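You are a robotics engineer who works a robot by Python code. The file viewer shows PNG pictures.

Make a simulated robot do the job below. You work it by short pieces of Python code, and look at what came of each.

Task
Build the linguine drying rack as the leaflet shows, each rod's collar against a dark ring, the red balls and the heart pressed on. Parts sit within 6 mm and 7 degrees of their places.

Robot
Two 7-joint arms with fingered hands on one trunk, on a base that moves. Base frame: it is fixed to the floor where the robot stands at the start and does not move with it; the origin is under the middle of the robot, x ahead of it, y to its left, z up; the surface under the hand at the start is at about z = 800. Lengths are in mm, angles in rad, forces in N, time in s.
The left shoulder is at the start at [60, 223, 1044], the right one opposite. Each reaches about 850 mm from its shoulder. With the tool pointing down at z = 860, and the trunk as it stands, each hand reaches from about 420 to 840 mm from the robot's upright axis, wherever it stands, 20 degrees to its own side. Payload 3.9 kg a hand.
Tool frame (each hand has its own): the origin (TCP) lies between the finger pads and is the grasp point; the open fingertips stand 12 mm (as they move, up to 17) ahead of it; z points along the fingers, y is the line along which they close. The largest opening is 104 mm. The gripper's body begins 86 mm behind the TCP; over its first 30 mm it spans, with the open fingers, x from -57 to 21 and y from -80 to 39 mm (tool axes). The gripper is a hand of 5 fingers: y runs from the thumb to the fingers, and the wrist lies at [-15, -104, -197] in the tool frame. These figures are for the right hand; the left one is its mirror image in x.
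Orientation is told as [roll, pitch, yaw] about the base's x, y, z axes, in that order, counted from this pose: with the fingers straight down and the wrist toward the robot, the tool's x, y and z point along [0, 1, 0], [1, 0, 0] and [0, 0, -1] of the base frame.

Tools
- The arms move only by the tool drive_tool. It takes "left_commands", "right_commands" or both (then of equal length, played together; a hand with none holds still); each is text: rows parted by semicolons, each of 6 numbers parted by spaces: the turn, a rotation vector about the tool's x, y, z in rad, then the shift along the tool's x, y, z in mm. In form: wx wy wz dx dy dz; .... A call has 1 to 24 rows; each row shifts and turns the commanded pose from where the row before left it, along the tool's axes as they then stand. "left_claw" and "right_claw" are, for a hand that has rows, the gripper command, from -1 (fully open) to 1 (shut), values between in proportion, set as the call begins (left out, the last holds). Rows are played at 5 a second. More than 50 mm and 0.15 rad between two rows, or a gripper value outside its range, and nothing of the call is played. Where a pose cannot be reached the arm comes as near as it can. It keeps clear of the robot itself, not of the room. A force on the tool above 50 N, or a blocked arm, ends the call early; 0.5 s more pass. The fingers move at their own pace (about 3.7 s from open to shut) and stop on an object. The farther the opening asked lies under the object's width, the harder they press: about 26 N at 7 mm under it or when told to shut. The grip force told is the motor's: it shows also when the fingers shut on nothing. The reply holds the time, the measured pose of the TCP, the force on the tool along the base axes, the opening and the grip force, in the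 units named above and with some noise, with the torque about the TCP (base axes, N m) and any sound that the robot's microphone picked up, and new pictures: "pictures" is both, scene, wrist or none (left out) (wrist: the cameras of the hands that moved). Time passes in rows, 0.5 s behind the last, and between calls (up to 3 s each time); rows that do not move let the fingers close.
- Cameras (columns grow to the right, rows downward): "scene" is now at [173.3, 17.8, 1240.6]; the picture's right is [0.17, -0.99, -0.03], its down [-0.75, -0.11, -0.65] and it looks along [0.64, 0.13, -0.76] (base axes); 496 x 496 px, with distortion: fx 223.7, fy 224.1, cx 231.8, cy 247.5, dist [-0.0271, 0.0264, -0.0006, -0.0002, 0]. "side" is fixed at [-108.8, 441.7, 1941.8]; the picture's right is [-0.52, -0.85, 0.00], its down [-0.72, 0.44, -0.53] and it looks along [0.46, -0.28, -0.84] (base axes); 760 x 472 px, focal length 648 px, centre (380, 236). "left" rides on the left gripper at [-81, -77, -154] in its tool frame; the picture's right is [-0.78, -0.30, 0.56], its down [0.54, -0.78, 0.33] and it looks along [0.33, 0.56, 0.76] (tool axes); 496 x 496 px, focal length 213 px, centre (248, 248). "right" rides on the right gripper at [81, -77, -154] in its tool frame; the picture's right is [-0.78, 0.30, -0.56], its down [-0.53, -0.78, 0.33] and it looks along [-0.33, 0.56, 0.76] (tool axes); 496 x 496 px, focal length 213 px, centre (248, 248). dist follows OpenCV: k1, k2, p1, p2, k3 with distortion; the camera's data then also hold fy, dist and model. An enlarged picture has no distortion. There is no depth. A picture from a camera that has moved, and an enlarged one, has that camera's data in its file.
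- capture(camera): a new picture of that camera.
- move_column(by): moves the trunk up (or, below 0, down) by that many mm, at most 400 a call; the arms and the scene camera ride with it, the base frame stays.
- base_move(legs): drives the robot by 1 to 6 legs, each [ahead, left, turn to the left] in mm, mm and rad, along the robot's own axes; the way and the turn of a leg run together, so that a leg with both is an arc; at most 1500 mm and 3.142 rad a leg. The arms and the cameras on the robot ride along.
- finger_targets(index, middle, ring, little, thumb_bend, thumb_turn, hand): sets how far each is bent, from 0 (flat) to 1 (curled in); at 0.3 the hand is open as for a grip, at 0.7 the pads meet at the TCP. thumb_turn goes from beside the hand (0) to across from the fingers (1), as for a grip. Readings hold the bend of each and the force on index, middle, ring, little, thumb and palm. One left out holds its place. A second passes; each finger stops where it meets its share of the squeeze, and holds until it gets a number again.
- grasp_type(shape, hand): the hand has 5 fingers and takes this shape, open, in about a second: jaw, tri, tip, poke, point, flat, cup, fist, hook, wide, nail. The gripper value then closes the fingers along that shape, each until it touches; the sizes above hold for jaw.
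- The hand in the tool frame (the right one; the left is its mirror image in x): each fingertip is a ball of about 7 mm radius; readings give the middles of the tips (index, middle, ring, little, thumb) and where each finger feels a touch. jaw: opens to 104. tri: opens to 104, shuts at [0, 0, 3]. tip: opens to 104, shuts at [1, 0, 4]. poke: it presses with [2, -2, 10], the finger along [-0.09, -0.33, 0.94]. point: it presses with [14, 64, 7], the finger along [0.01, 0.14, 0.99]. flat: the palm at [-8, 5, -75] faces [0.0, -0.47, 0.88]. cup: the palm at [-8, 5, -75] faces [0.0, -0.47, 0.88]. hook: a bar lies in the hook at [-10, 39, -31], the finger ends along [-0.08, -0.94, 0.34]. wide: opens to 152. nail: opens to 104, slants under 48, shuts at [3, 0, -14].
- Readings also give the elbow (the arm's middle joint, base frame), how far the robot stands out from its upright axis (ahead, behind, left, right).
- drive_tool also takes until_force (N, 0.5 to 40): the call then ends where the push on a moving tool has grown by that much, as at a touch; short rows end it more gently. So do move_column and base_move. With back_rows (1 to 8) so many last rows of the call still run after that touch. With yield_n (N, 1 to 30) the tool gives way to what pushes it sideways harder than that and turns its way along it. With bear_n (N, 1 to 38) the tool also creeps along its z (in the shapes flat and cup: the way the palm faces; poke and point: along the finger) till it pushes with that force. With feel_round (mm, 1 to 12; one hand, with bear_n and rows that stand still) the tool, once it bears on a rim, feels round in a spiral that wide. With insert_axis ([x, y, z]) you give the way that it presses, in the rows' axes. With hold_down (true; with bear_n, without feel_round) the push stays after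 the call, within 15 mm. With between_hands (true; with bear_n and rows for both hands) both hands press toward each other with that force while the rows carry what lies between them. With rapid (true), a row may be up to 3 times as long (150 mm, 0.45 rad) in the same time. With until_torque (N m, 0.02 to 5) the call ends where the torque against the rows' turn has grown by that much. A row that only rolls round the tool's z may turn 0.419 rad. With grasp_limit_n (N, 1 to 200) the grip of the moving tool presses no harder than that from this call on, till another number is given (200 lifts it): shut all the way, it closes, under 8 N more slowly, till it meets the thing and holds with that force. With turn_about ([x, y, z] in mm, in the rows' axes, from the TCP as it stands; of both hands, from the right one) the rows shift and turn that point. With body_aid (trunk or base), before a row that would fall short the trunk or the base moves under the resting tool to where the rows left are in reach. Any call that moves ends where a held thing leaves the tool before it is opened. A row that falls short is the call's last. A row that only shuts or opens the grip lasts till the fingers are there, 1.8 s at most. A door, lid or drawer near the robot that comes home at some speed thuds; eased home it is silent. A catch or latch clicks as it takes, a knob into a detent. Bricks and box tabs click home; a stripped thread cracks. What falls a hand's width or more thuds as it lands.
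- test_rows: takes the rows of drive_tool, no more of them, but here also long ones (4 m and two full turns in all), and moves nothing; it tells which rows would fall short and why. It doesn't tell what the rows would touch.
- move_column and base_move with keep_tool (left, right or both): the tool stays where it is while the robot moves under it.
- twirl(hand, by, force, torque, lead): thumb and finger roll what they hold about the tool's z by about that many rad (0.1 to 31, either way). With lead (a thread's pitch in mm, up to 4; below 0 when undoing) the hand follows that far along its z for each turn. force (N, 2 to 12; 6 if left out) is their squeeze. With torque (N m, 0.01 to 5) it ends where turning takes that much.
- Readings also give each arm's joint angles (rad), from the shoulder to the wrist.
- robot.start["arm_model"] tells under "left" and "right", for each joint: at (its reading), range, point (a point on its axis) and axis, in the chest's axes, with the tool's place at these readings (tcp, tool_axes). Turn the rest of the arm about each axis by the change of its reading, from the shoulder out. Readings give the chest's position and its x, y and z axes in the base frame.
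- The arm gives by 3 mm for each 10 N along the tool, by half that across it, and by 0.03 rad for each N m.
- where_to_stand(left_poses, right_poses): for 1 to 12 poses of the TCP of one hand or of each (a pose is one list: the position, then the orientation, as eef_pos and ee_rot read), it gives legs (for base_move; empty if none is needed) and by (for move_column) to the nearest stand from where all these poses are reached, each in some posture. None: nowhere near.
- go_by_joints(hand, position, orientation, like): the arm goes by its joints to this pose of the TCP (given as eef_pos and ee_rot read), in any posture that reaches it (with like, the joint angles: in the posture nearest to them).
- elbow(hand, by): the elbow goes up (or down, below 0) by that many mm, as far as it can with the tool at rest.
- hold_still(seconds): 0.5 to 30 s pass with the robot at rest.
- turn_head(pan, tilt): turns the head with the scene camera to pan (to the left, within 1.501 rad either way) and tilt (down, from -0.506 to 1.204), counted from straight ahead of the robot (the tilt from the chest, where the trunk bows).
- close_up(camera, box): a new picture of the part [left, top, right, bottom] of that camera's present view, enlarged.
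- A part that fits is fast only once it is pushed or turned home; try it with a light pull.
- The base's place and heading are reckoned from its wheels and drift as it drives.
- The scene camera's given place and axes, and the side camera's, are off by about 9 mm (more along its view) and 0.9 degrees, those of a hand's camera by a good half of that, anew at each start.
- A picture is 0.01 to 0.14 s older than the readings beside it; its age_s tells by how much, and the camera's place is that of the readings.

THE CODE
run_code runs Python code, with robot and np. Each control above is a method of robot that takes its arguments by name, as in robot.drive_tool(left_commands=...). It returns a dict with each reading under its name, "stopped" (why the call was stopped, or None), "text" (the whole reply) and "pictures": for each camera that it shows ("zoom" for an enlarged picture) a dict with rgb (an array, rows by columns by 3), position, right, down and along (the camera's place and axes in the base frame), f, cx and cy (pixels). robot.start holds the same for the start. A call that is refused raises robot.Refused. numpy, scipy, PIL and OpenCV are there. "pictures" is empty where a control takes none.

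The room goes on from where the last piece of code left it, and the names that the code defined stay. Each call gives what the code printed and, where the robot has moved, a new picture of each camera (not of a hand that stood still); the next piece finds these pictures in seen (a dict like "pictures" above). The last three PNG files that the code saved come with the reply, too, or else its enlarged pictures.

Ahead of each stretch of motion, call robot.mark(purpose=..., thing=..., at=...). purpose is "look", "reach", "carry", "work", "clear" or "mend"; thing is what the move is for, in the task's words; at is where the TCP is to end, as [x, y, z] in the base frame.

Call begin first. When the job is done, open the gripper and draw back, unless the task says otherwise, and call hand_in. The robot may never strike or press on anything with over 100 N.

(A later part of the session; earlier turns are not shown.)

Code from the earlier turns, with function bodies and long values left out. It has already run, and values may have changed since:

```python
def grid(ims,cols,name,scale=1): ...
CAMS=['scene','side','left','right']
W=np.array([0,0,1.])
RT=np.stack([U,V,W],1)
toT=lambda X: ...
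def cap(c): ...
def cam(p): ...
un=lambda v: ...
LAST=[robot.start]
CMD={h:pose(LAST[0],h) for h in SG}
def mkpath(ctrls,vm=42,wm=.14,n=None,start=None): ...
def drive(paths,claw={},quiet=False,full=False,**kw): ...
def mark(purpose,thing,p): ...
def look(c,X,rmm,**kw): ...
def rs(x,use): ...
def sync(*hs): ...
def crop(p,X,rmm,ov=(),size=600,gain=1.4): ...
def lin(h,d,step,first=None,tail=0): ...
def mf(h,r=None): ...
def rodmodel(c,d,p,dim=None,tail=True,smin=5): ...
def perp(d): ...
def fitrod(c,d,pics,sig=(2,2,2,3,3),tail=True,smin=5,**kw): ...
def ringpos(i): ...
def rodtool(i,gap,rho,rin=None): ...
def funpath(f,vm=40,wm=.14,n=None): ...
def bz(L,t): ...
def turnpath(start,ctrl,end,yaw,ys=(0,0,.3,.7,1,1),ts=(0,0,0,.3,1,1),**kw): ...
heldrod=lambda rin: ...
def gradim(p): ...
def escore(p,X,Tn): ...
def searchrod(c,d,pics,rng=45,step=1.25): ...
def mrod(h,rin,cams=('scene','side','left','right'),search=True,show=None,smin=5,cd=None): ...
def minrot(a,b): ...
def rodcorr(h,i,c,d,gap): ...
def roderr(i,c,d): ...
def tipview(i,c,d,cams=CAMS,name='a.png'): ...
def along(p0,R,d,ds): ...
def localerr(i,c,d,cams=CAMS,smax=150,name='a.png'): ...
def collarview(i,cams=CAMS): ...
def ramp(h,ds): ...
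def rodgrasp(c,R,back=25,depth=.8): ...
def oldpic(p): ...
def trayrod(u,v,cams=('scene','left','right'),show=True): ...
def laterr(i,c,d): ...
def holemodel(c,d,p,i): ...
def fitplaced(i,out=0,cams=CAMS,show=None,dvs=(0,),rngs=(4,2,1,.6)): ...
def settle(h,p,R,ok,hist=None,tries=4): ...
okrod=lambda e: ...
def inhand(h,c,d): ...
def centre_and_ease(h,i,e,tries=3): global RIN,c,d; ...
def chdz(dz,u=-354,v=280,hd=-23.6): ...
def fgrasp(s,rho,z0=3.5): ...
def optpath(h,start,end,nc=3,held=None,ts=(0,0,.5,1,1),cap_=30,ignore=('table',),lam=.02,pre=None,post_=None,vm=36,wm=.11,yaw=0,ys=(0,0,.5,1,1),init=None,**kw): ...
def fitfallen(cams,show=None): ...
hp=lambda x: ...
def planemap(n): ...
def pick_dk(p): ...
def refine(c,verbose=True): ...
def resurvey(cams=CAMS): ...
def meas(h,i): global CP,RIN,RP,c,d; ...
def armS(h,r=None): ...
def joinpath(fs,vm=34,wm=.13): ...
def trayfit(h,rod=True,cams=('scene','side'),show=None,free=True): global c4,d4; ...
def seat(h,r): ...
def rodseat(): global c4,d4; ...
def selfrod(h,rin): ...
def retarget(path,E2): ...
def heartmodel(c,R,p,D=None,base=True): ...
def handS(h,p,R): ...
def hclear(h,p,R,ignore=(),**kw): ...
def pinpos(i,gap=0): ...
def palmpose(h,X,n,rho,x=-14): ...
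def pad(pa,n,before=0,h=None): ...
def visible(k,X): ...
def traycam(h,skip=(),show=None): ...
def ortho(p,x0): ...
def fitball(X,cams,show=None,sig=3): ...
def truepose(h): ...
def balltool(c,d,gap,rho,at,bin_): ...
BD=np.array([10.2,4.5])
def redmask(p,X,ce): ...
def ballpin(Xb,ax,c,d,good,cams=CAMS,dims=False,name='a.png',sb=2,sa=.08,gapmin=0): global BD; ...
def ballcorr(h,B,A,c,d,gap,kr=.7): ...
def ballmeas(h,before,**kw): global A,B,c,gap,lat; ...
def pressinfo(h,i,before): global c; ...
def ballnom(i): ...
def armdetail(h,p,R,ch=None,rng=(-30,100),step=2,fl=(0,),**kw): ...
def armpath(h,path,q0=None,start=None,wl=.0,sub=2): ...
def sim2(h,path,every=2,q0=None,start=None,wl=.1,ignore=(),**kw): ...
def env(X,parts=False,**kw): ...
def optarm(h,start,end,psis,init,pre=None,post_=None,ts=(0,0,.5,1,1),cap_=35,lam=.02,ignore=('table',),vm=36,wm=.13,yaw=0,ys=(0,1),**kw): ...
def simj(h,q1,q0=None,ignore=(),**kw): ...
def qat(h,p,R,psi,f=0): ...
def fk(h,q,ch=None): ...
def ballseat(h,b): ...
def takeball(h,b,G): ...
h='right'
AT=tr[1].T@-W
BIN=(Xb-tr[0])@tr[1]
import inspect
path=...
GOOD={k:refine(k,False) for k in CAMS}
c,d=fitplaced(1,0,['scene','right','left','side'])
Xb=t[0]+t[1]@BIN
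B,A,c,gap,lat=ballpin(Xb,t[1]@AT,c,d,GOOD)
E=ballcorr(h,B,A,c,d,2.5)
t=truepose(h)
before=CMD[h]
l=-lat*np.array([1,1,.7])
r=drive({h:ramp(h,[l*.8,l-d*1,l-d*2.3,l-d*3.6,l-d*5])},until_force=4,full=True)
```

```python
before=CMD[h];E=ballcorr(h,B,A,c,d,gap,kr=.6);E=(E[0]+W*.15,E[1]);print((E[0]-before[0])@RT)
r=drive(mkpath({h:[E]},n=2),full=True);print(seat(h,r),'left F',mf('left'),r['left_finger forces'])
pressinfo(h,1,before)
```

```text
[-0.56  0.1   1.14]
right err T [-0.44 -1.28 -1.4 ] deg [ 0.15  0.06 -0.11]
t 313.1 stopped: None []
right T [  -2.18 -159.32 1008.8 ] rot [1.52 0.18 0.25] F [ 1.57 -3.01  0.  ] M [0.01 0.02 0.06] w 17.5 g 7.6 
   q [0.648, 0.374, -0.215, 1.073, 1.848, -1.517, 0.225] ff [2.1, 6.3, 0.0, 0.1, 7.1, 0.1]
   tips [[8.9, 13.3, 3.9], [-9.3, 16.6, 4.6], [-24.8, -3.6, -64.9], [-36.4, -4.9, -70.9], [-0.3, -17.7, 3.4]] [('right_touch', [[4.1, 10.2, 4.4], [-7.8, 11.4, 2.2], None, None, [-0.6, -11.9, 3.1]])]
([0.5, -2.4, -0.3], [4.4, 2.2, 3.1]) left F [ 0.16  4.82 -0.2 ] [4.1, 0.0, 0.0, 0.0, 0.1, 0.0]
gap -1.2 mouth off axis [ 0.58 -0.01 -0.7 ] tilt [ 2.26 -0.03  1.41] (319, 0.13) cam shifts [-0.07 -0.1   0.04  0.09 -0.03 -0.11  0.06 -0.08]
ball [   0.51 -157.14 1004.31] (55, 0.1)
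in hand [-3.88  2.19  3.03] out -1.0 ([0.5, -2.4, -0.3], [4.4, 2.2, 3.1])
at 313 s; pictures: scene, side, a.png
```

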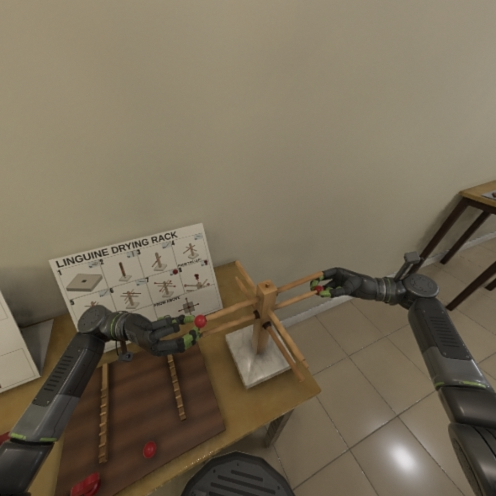

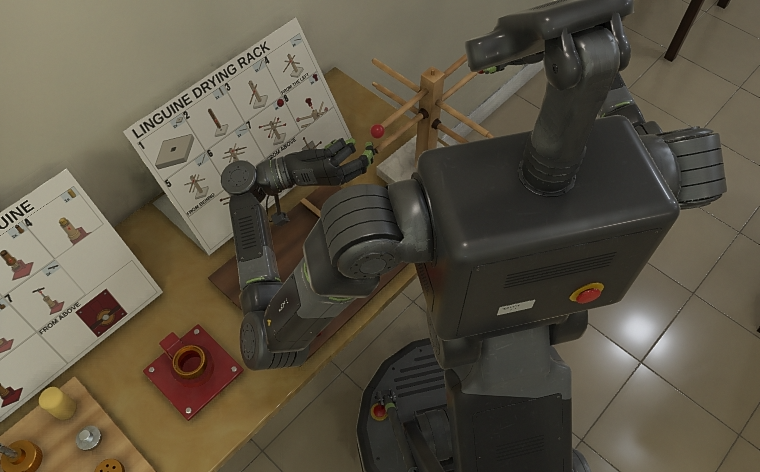

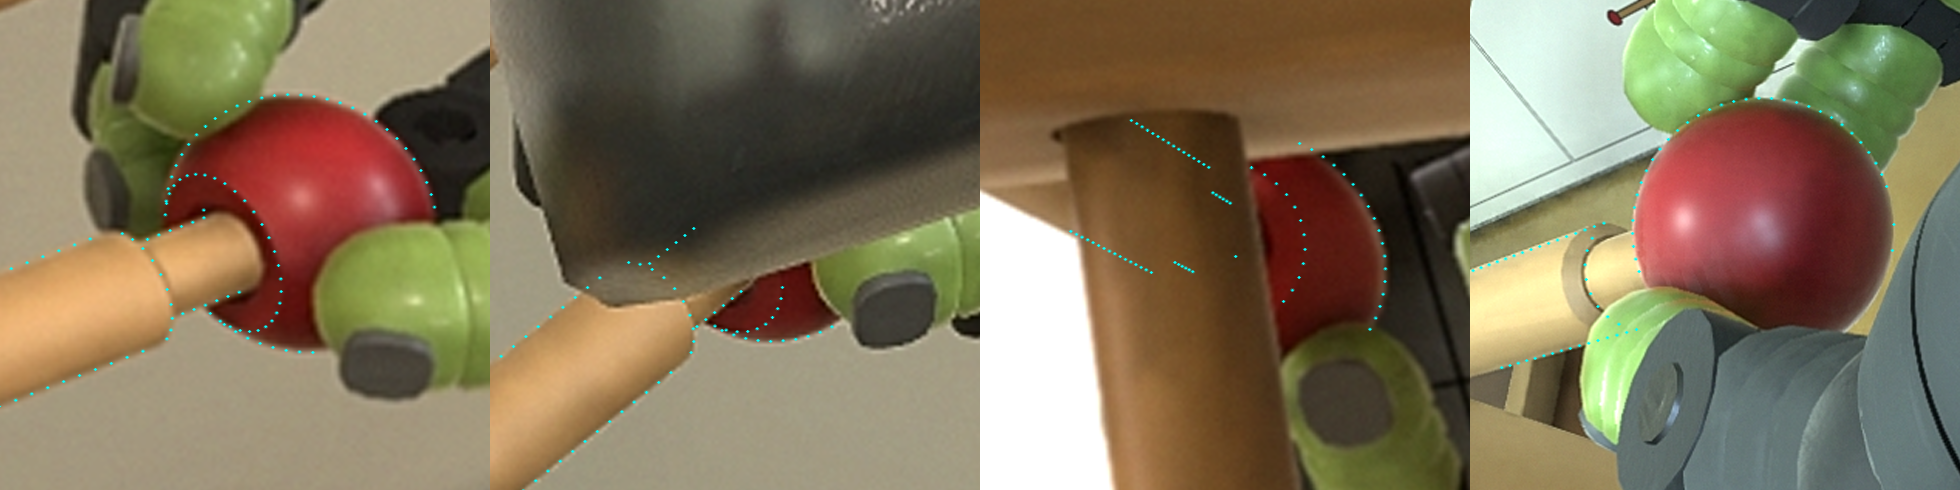

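```python
before=CMD[h]
r=drive({h:ramp(h,[d*1.2,d*2.2])},full=True);print(seat(h,r),'left F',mf('left'),r['left_finger forces'])
pressinfo(h,1,before)
```

```text
right err T [ 0.28 -1.13  0.4 ] deg [ 0.15 -0.05  0.01]
t 314.0 stopped: None []
right T [  -1.49 -161.37 1010.6 ] rot [1.52 0.17 0.25] F [-0.25 -0.55  0.  ] M [0.03 0.   0.  ] w 17.6 g 8.5 
   q [0.648, 0.375, -0.213, 1.07, 1.85, -1.52, 0.22] ff [2.0, 6.0, 0.0, 0.0, 6.7, 0.0]
   tips [[9.3, 13.8, 3.6], [-9.3, 16.6, 4.6], [-24.8, -3.6, -64.9], [-36.4, -4.9, -70.9], [1.8, -16.3, 2.8]] [('right_touch', [[3.4, 10.1, 4.3], [-8.2, 11.4, 3.4], None, None, [-1.2, -12.5, 2.9]])]
([0.7, -1.2, 0.1], [4.3, 3.4, 2.9]) left F [0.64 0.45 1.2 ] [1.2, 0.0, 0.0, 0.0, 0.1, 0.0]
gap -0.8 mouth off axis [-0.12  0.   -1.01] tilt [ 0.79 -0.01  0.81] (330, 0.11) cam shifts [-0.01 -0.21 -0.04  0.08 -0.01 -0.14  0.08  0.01]
ball [  -0.28 -157.46 1004.47] (57, 0.11)
in hand [-3.68  2.3   3.52] out -1.0 ([0.7, -1.2, 0.1], [4.3, 3.4, 2.9])
at 314 s; pictures: scene, side, a.png
```

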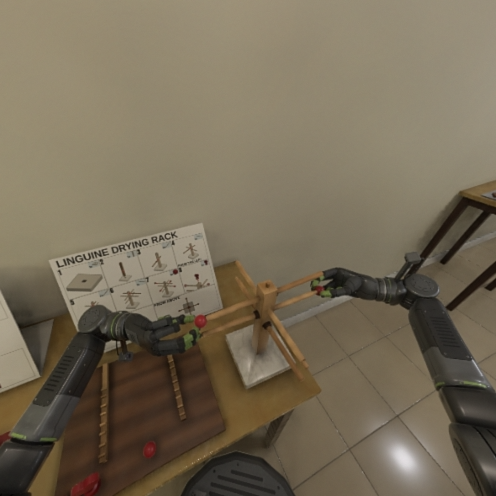

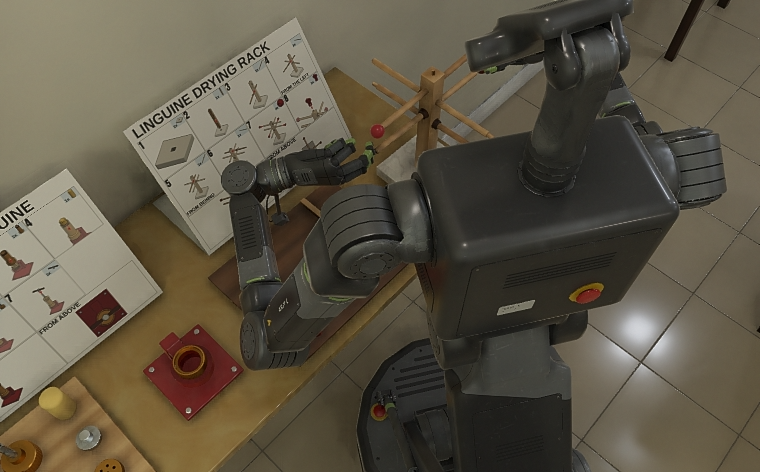

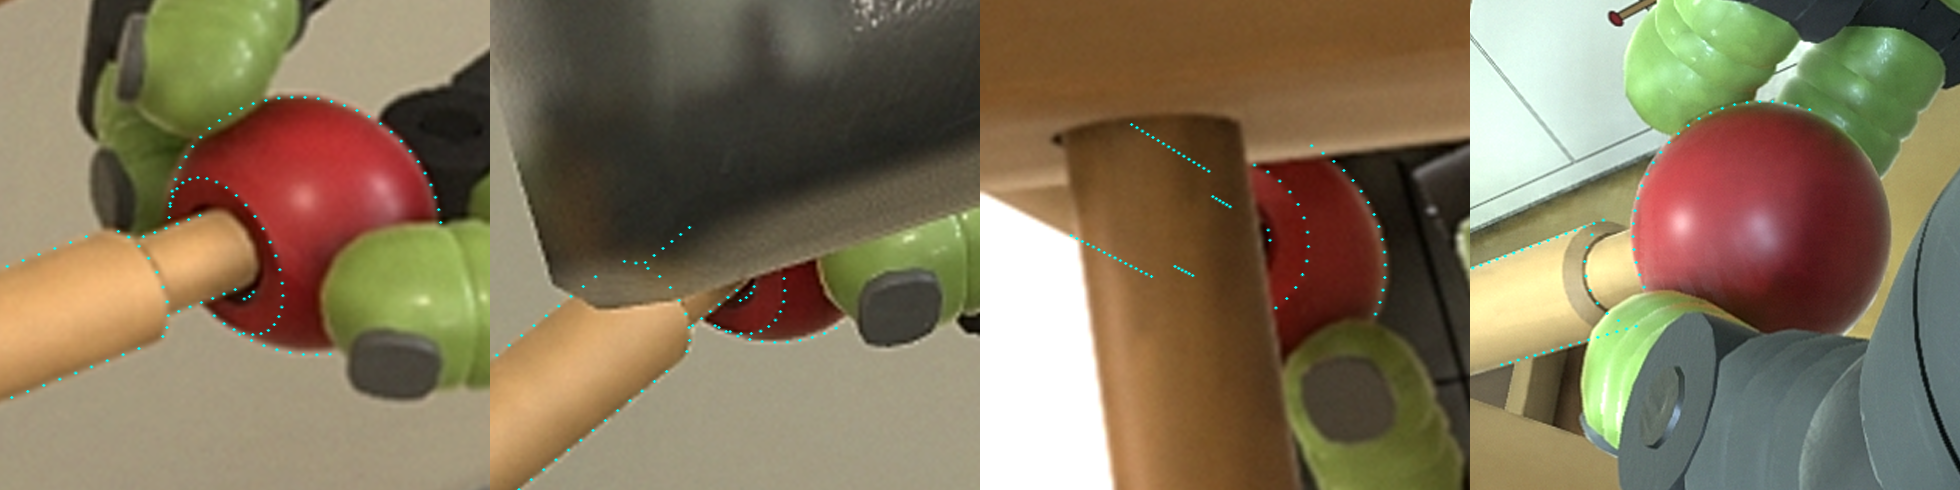

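```python
before=CMD[h]
r=drive({h:ramp(h,[d*.3+W*.5,d*.3+W*1.05])},full=True);print(seat(h,r),'left F',mf('left'),r['left_finger forces'])
pressinfo(h,1,before)
```

```text
right err T [ 0.13 -1.41 -0.45] deg [-0.08  0.01 -0.13]
t 314.6 stopped: None []
right T [  -1.65 -161.95 1010.8 ] rot [1.52 0.17 0.24] F [ 0.49  0.28 -0.3 ] M [ 0.02 -0.01  0.02] w 18.0 g 8.3 
   q [0.649, 0.375, -0.213, 1.072, 1.85, -1.52, 0.223] ff [2.4, 5.9, 0.1, 0.0, 6.9, 0.1]
   tips [[8.3, 14.1, 4.1], [-9.3, 16.6, 4.6], [-24.8, -3.6, -64.9], [-36.4, -4.9, -70.9], [-0.6, -17.7, 2.4]] [('right_touch', [[3.7, 9.9, 4.0], [-7.9, 11.1, 2.6], None, None, [-1.9, -11.0, 1.9]])]
([-0.1, -2.0, -0.5], [4.0, 2.6, 1.9]) left F [-0.32  2.26 -0.3 ] [1.9, 0.1, 0.0, 0.2, 0.0, 0.0]
gap -1.3 mouth off axis [-0.77  0.01  1.45] tilt [ 0.74 -0.01  0.23] (322, 0.12) cam shifts [-0.02 -0.21 -0.02  0.12 -0.03 -0.13  0.07 -0.01]
ball [  -0.13 -157.32 1005.38] (54, 0.1)
in hand [-3.97  2.05  3.37] out -1.2 ([-0.1, -2.0, -0.5], [4.0, 2.6, 1.9])
at 315 s; pictures: scene, side, a.png
```

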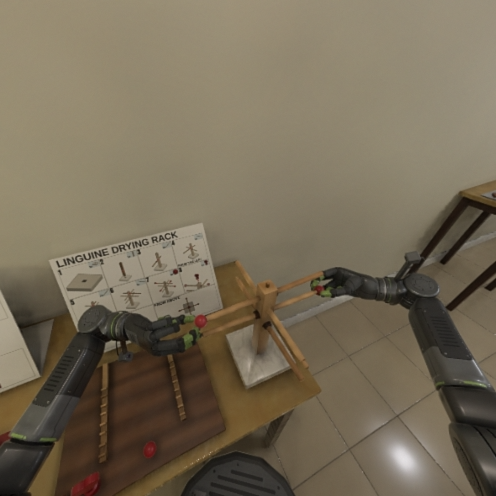

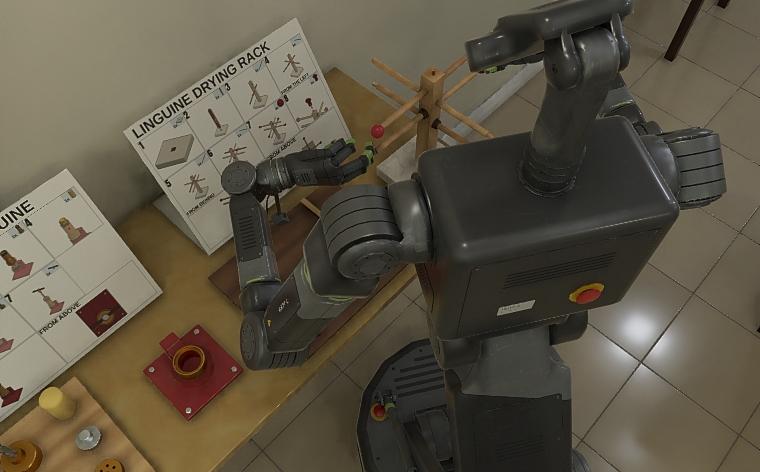

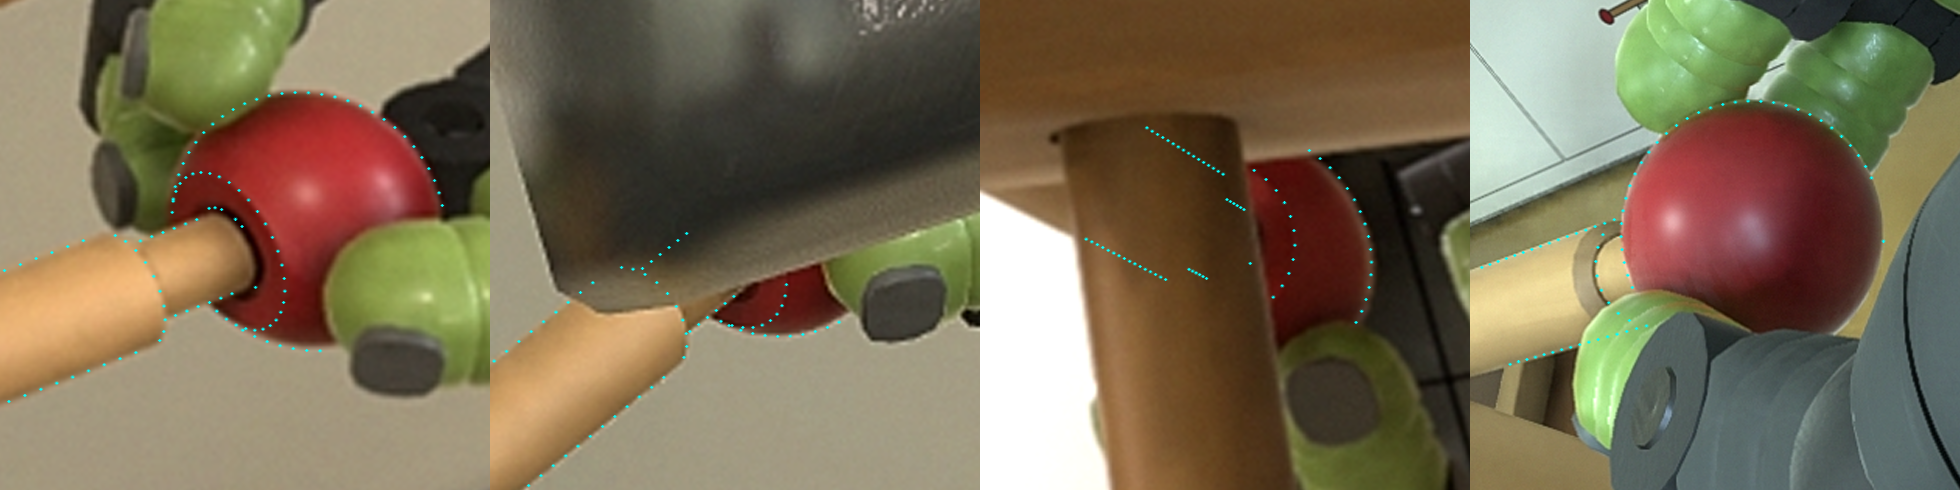

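```python
print(BD)
GOOD={k:refine(k,False) for k in CAMS}
for k in range(3):
    o=ballpin(B,A,c,d,GOOD,cams=['scene','right'],sa=.03,name=None)
for k in CAMS: print(k,un(toT(cam(cap(k))[0])-toT(B)))
M=B+A*10
ps=[look(k,M+A*5,16) for k in ['scene','right']]
grid([crop(p,M+A*5,16,[],size=900,gain=1.8) for p in ps],2,'a.png')
```

```text
[10.05  4.55]
gap -1.4 mouth off axis [-0.77  0.01  1.42] tilt [ 0.6  -0.01 -0.47] (194, 0.11) cam shifts [-0.04 -0.1   0.04  0.1 ]
gap -1.3 mouth off axis [-0.82  0.01  1.48] tilt [ 0.65 -0.01 -0.3 ] (191, 0.11) cam shifts [-0.04 -0.1   0.04  0.1 ]
gap -1.3 mouth off axis [-0.82  0.01  1.4 ] tilt [ 0.53 -0.01 -0.26] (190, 0.11) cam shifts [-0.04 -0.1   0.04  0.11]
scene [-0.4   0.55  0.73]
side [-0.39  0.63  0.68]
left [ 0.16  0.97 -0.2 ]
right [-0.35 -0.78  0.52]
at 315 s; pictures: a.png
```

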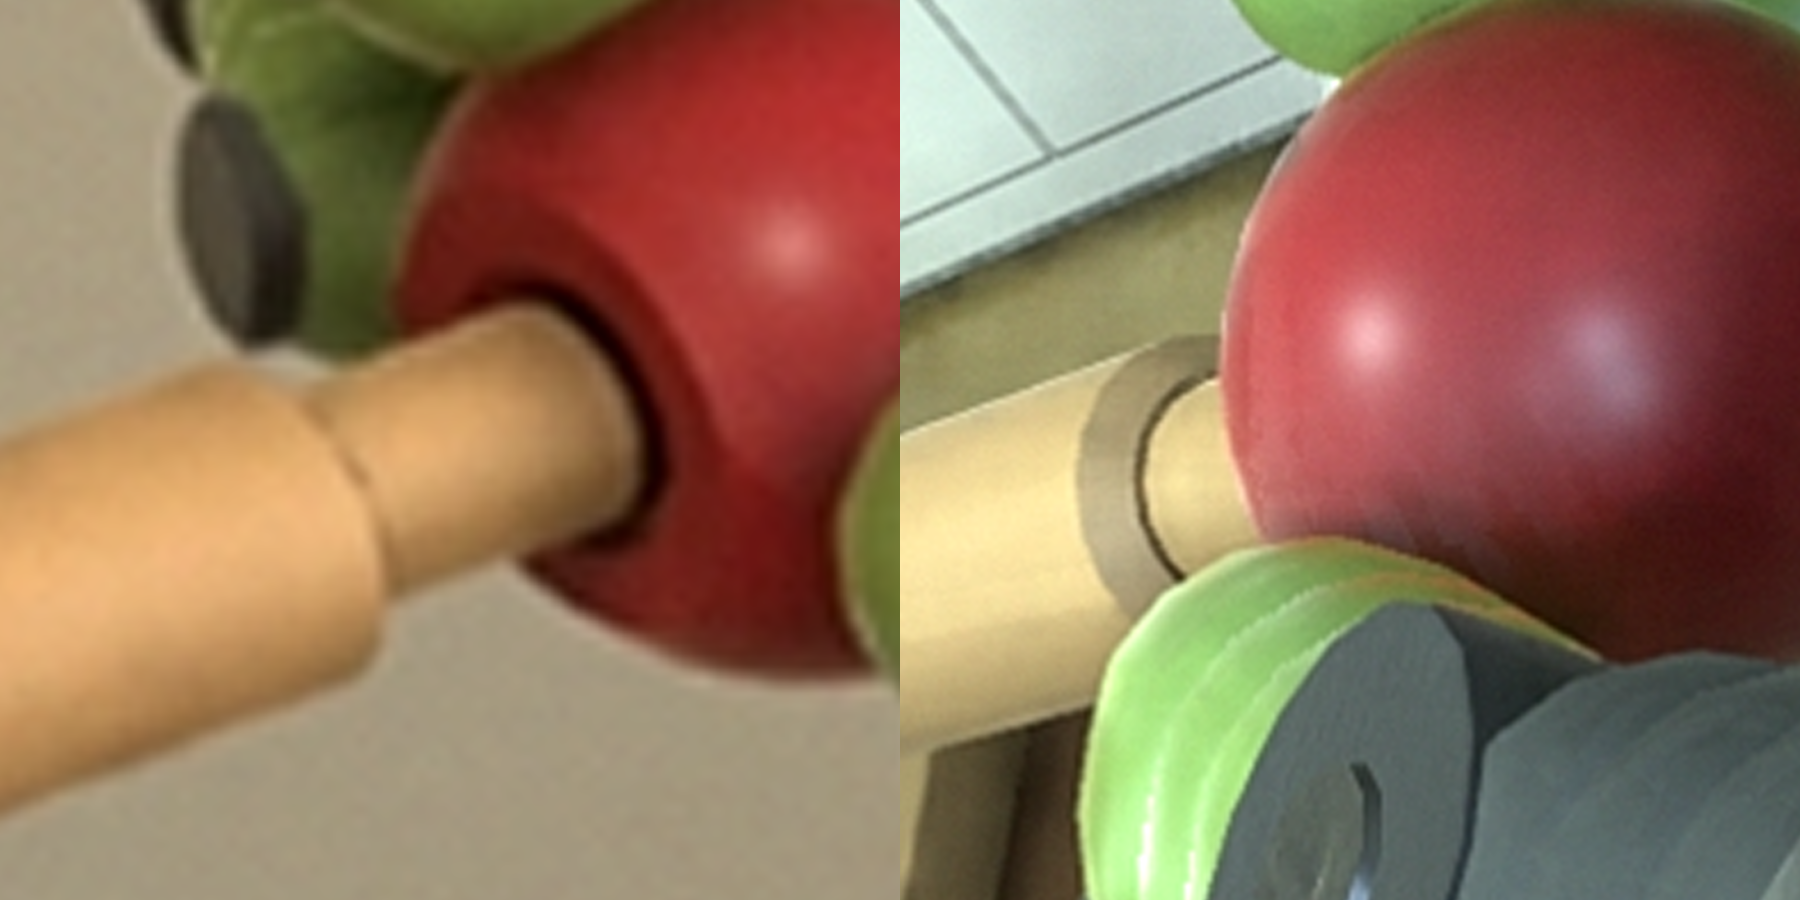

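```python
src=inspect.getsource(ballpin)
src=src.replace("circ(C+d*153,d,5.95,24)]","circ(C+d*153,d,5.95,24),circ(C+d*153,d,4.1,20)]").replace("m[part==6]=(L[6][0]-C-d*153)@v>1.5","m[part==6]=(L[6][0]-C-d*153)@v>1.5;m[part==7]=(v@d>.2)&((L[7][0]-C-d*153)@v>1)")
src=src.replace("[model(x,p)[0]],gain=1.8,size=490) for p in pics],4,name)","[model(x,p)[0]],gain=1.8,size=1960//len(pics)) for p in pics],len(pics),name)")
BPSRC=src;exec(src)
for sh in (0,1,2,3):
    o=ballpin(B,A,c+RT@np.array([-.4,.55,.73])*sh,d,GOOD,cams=['scene','right'],sa=.03,name='a.png' if sh==0 else 'b.png');print('out',-(o[2]-ringpos(1)[0])@d,toT(o[2]+d*166))
```

```text
gap -1.3 mouth off axis [-0.75  0.01  1.43] tilt [ 0.68 -0.01 -0.52] (193, 0.12) cam shifts [-0.03 -0.1   0.03  0.1 ]
out -1.1794569839288696 [  -0.64 -151.04 1005.55]
gap -1.2 mouth off axis [-0.76  0.01  1.35] tilt [ 0.57 -0.01 -0.29] (192, 0.12) cam shifts [-0.03 -0.1   0.03  0.1 ]
out -1.138682358209883 [  -0.67 -151.   1005.6 ]
gap -1.0 mouth off axis [-0.49  0.    0.99] tilt [ 0.62 -0.01 -0.36] (202, 0.11) cam shifts [-0.03 -0.07  0.02  0.07]
out -0.8457999097267975 [  -0.91 -150.71 1005.98]
gap -0.9 mouth off axis [-0.43  0.    0.83] tilt [ 0.57 -0.01 -0.29] (200, 0.12) cam shifts [-0.03 -0.08  0.01  0.08]
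out -0.7458320257098427 [  -1.   -150.61 1006.15]
at 315 s; pictures: a.png, b.png
```

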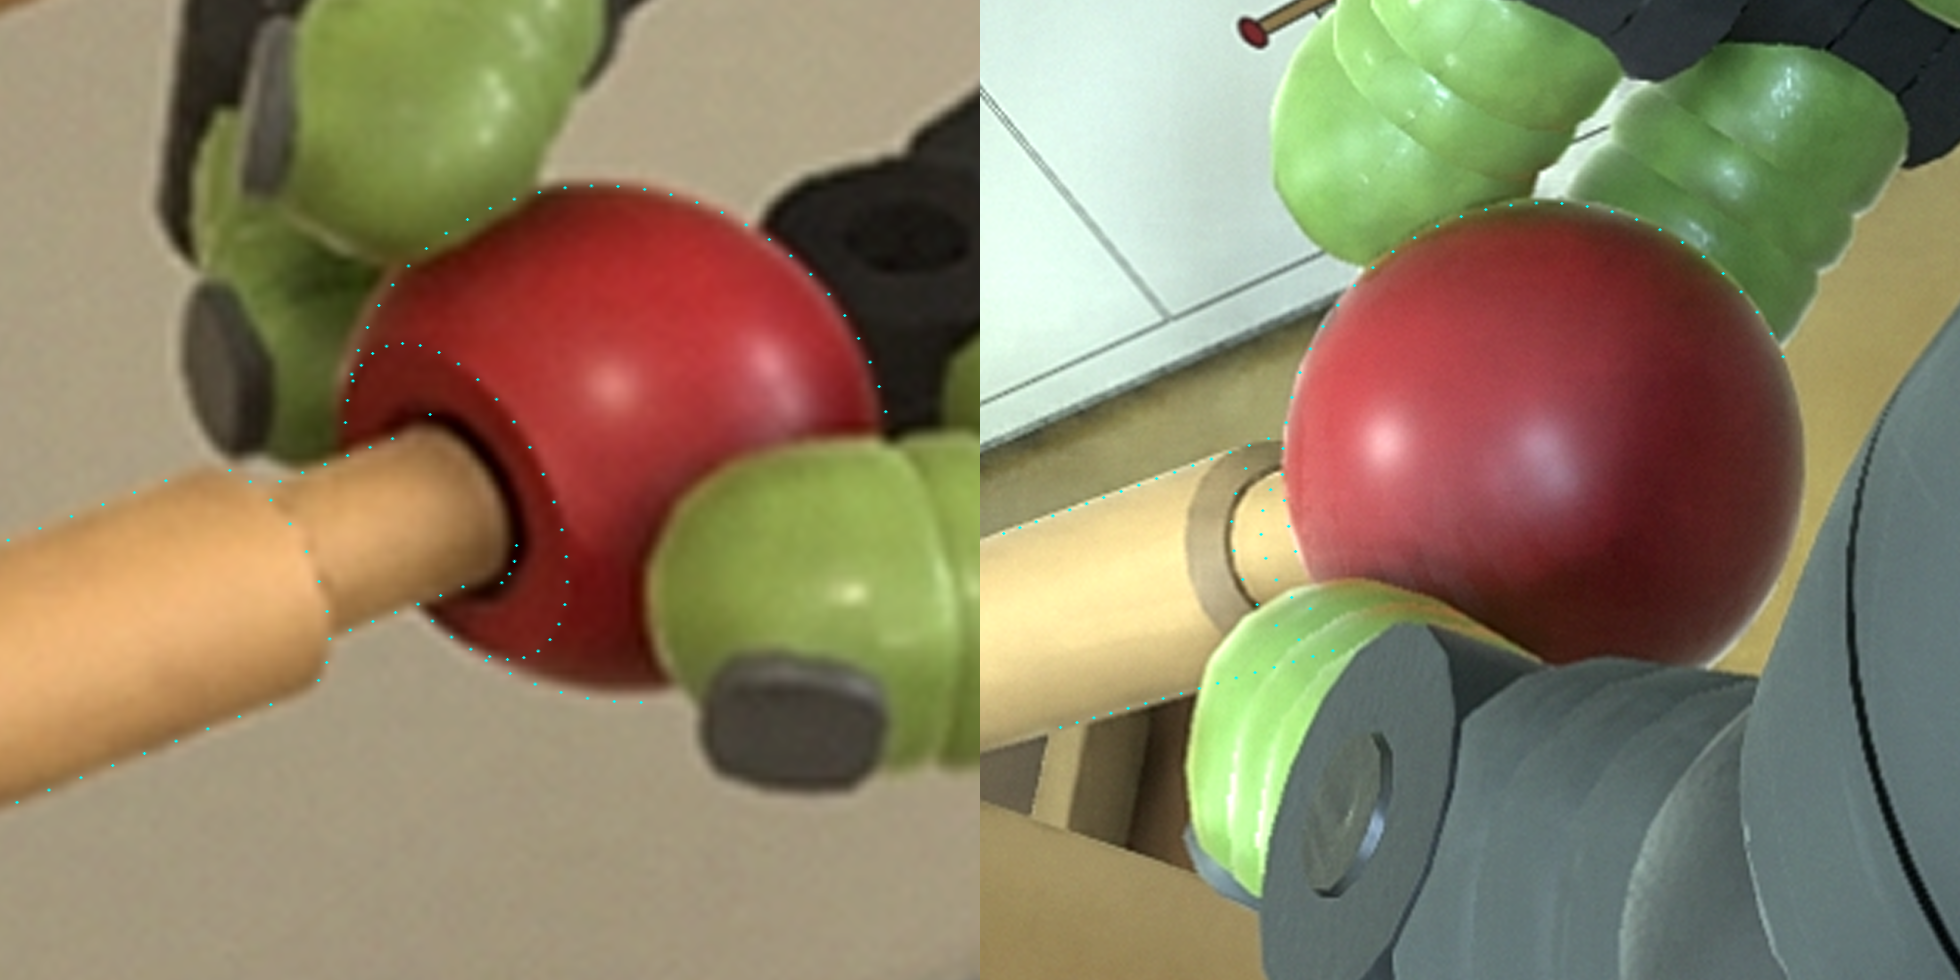

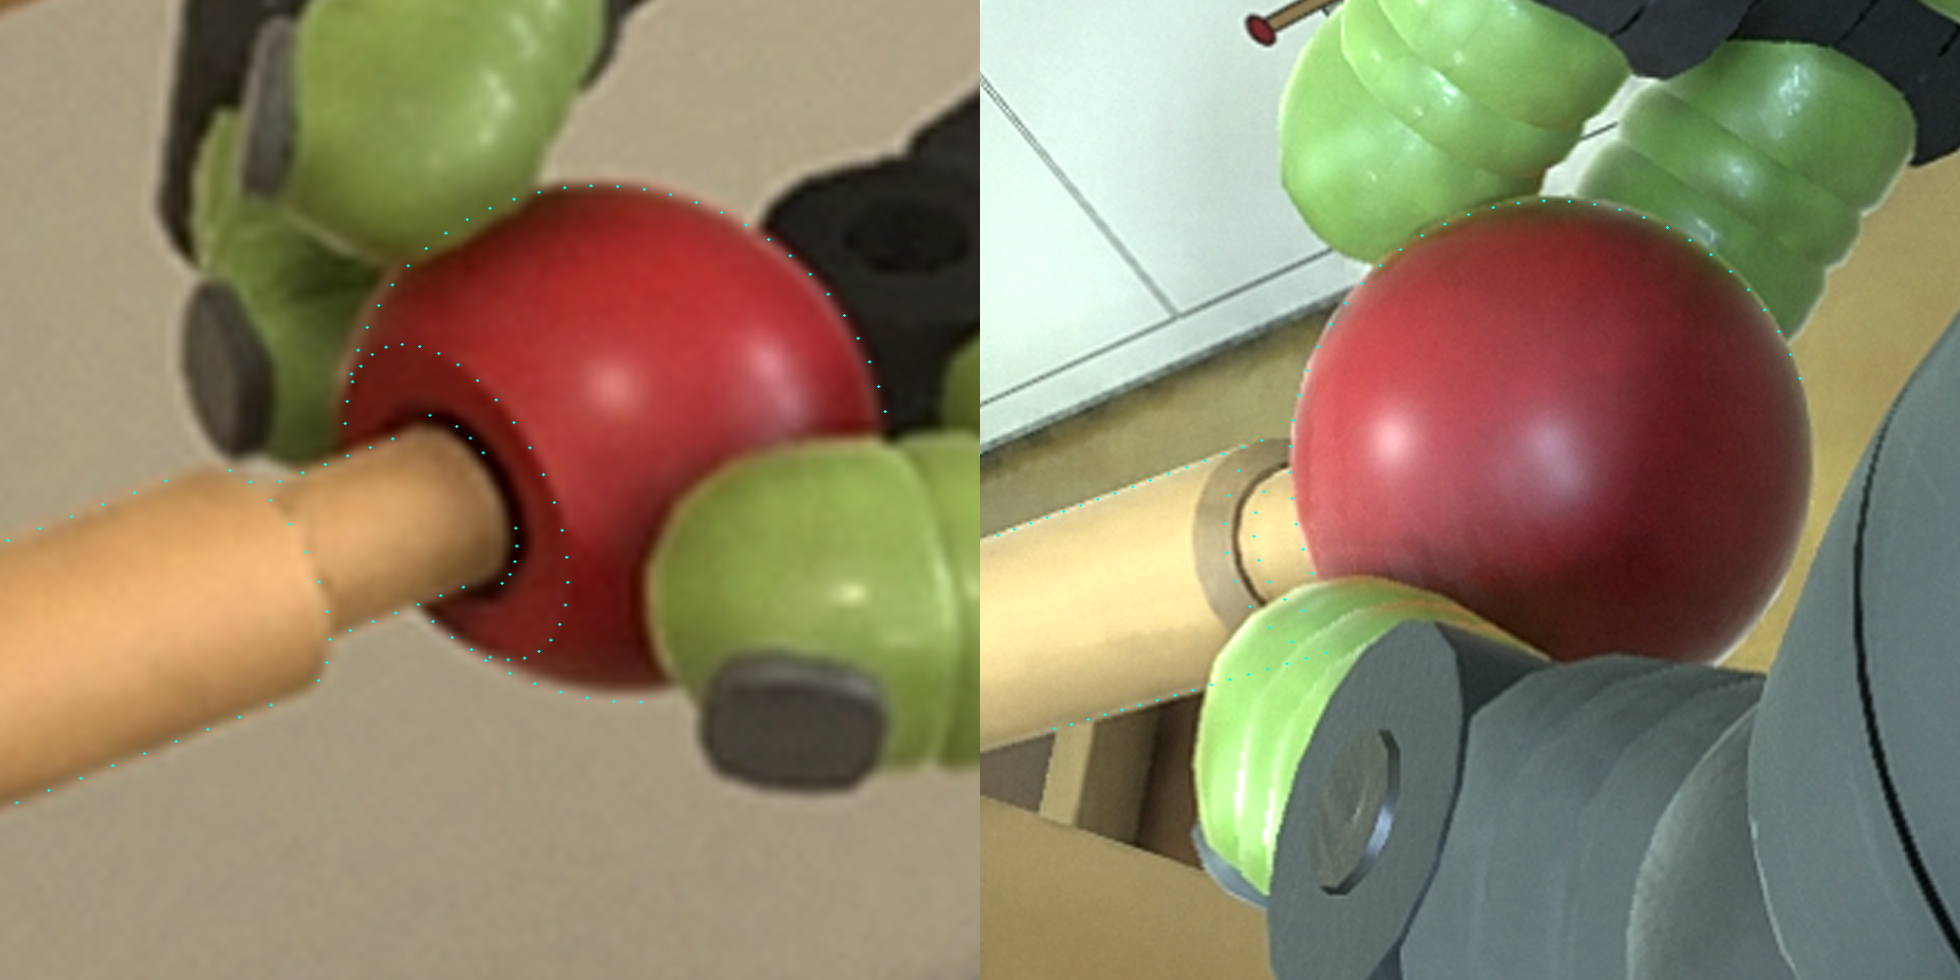

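```python
BPSRC=BPSRC.replace("m[part==6]=(L[6][0]-C-d*153)@v>1.5;","m[part==6]=((L[6][0]-C-d*153)@v>1.5)&(v@d<=.2);");exec(BPSRC)
for sh in (1,2.3):
    o=ballpin(B,A,c+RT@np.array([-.4,.55,.73])*sh,d,GOOD,cams=['scene','right'],sa=.03,name='a.png');print('out',-(o[2]-ringpos(1)[0])@d,toT(o[2]+d*166))
B,A,c,gap,lat=o
```

```text
gap -0.4 mouth off axis [-0.08  0.    0.17] tilt [ 0.53 -0.01 -0.04] (189, 0.1) cam shifts [-0.01 -0.06  0.03  0.05]
out -0.33219794659738977 [  -1.38 -150.19 1006.78]
gap -0.4 mouth off axis [-0.09  0.    0.18] tilt [ 0.49 -0.01  0.04] (191, 0.11) cam shifts [-0.02 -0.05  0.02  0.05]
out -0.2819726064459662 [  -1.39 -150.14 1006.78]
at 315 s; pictures: a.png
```

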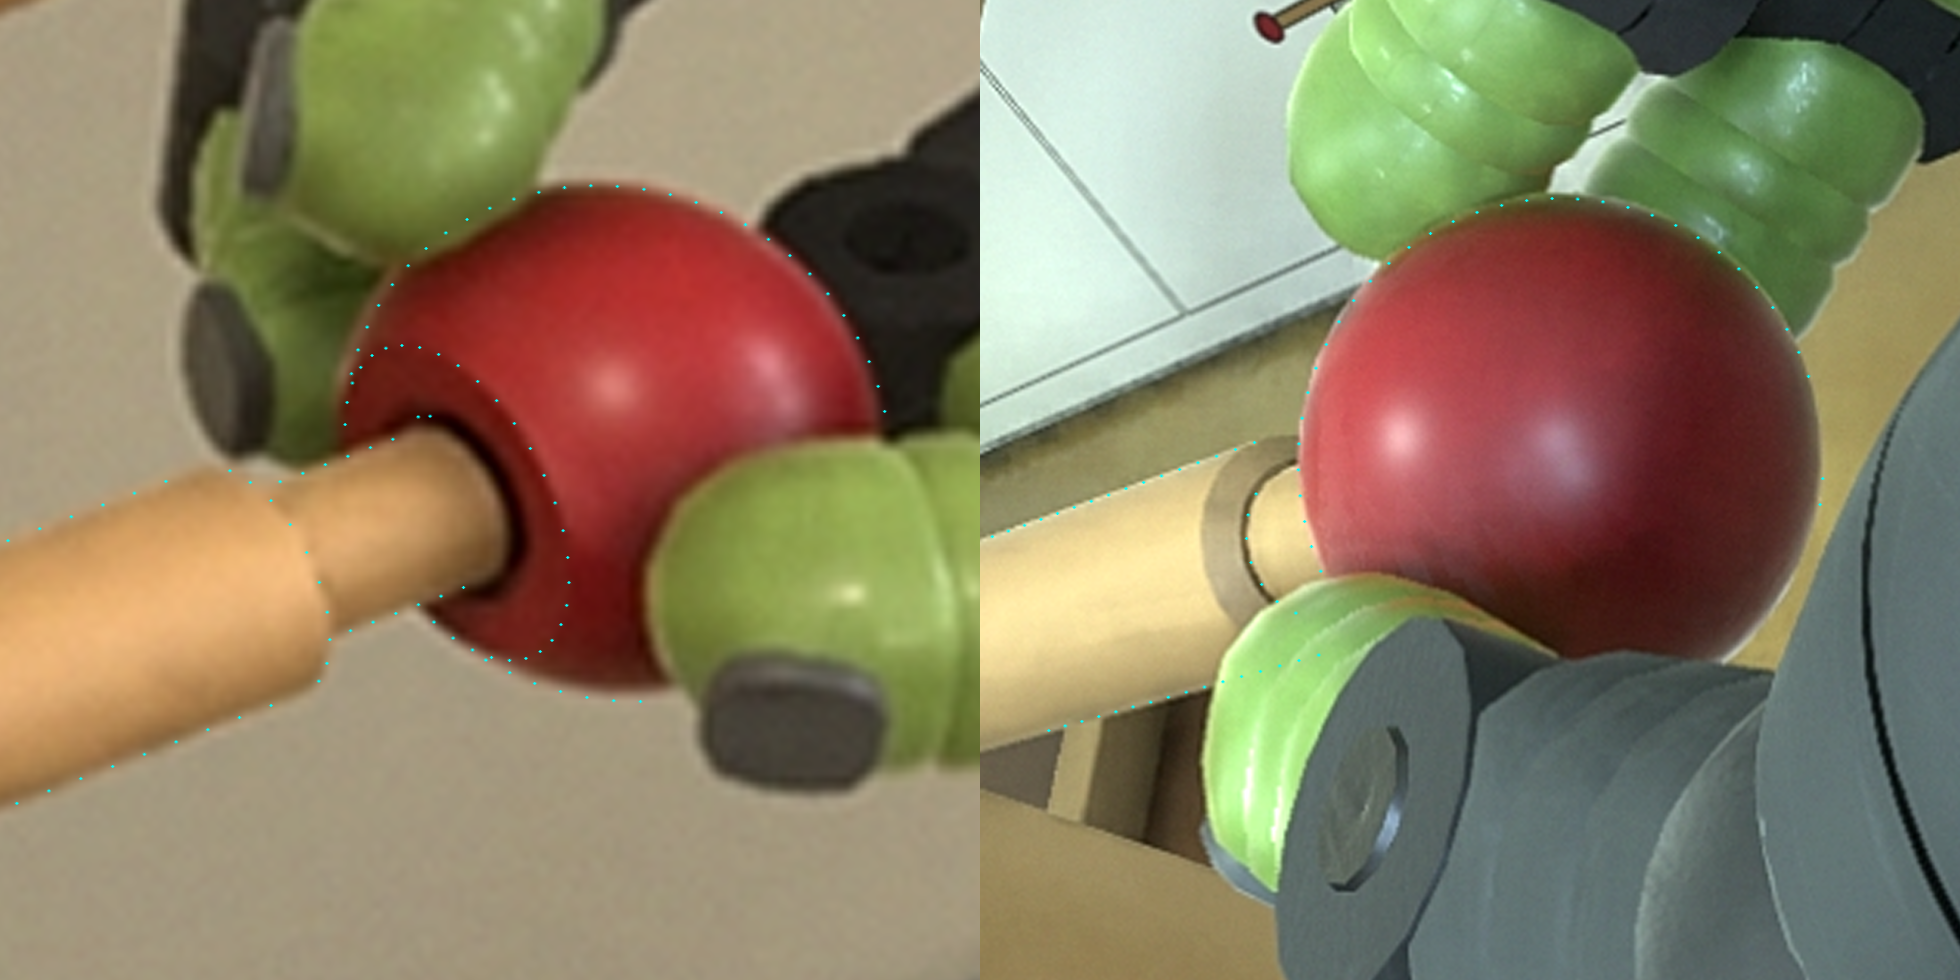

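```python
BC=['scene','right']
def pressinfo(h,i,before):
    ballmeas(h,before,cams=BC);t=truepose(h);print('in hand',(B-t[0])@t[1],'out %.1f'%(-(c-ringpos(i)[0])@d),seat(h,LAST[0]))
mark('work','red ball',CMD[h][0]-d*12)
before=CMD[h]
r=drive({h:ramp(h,[-d*x for x in (1,2.2,3.6,5)])},until_force=3,full=True);print('left F',mf('left'),r['left_finger forces'])
pressinfo(h,1,before)
```

```text
right err T [-0.09 -0.88 -0.66] deg [-0.08  0.01 -0.13]
t 316.0 stopped: None []
right T [  -1.81 -156.42 1010.6 ] rot [1.52 0.17 0.24] F [ 0.38 -0.52  0.4 ] M [ 0.01  0.02 -0.03] w 18.0 g 7.9 
   q [0.639, 0.374, -0.213, 1.096, 1.847, -1.51, 0.236] ff [2.5, 6.0, 0.1, 0.0, 6.9, 0.0]
   tips [[8.3, 14.1, 4.1], [-9.3, 16.6, 4.6], [-24.8, -3.6, -64.9], [-36.4, -4.9, -70.9], [-0.6, -17.7, 2.4]] [('right_touch', [[3.7, 9.9, 4.3], [-8.0, 11.5, 2.9], None, None, [-1.8, -12.2, 1.8]])]
left F [ 0.17  2.54 -0.2 ] [2.2, 0.0, 0.0, 0.0, 0.0, 0.0]
gap -4.9 mouth off axis [-0.53  0.01  0.36] tilt [ 0.6  -0.01  0.76] (187, 0.11) cam shifts [-0.01 -0.06  0.03  0.06]
in hand [-2.8   0.34  0.9 ] out -0.2 ([0.2, -1.7, -0.6], [4.3, 2.9, 1.8])
at 316 s; pictures: scene, right, side, a.png
```

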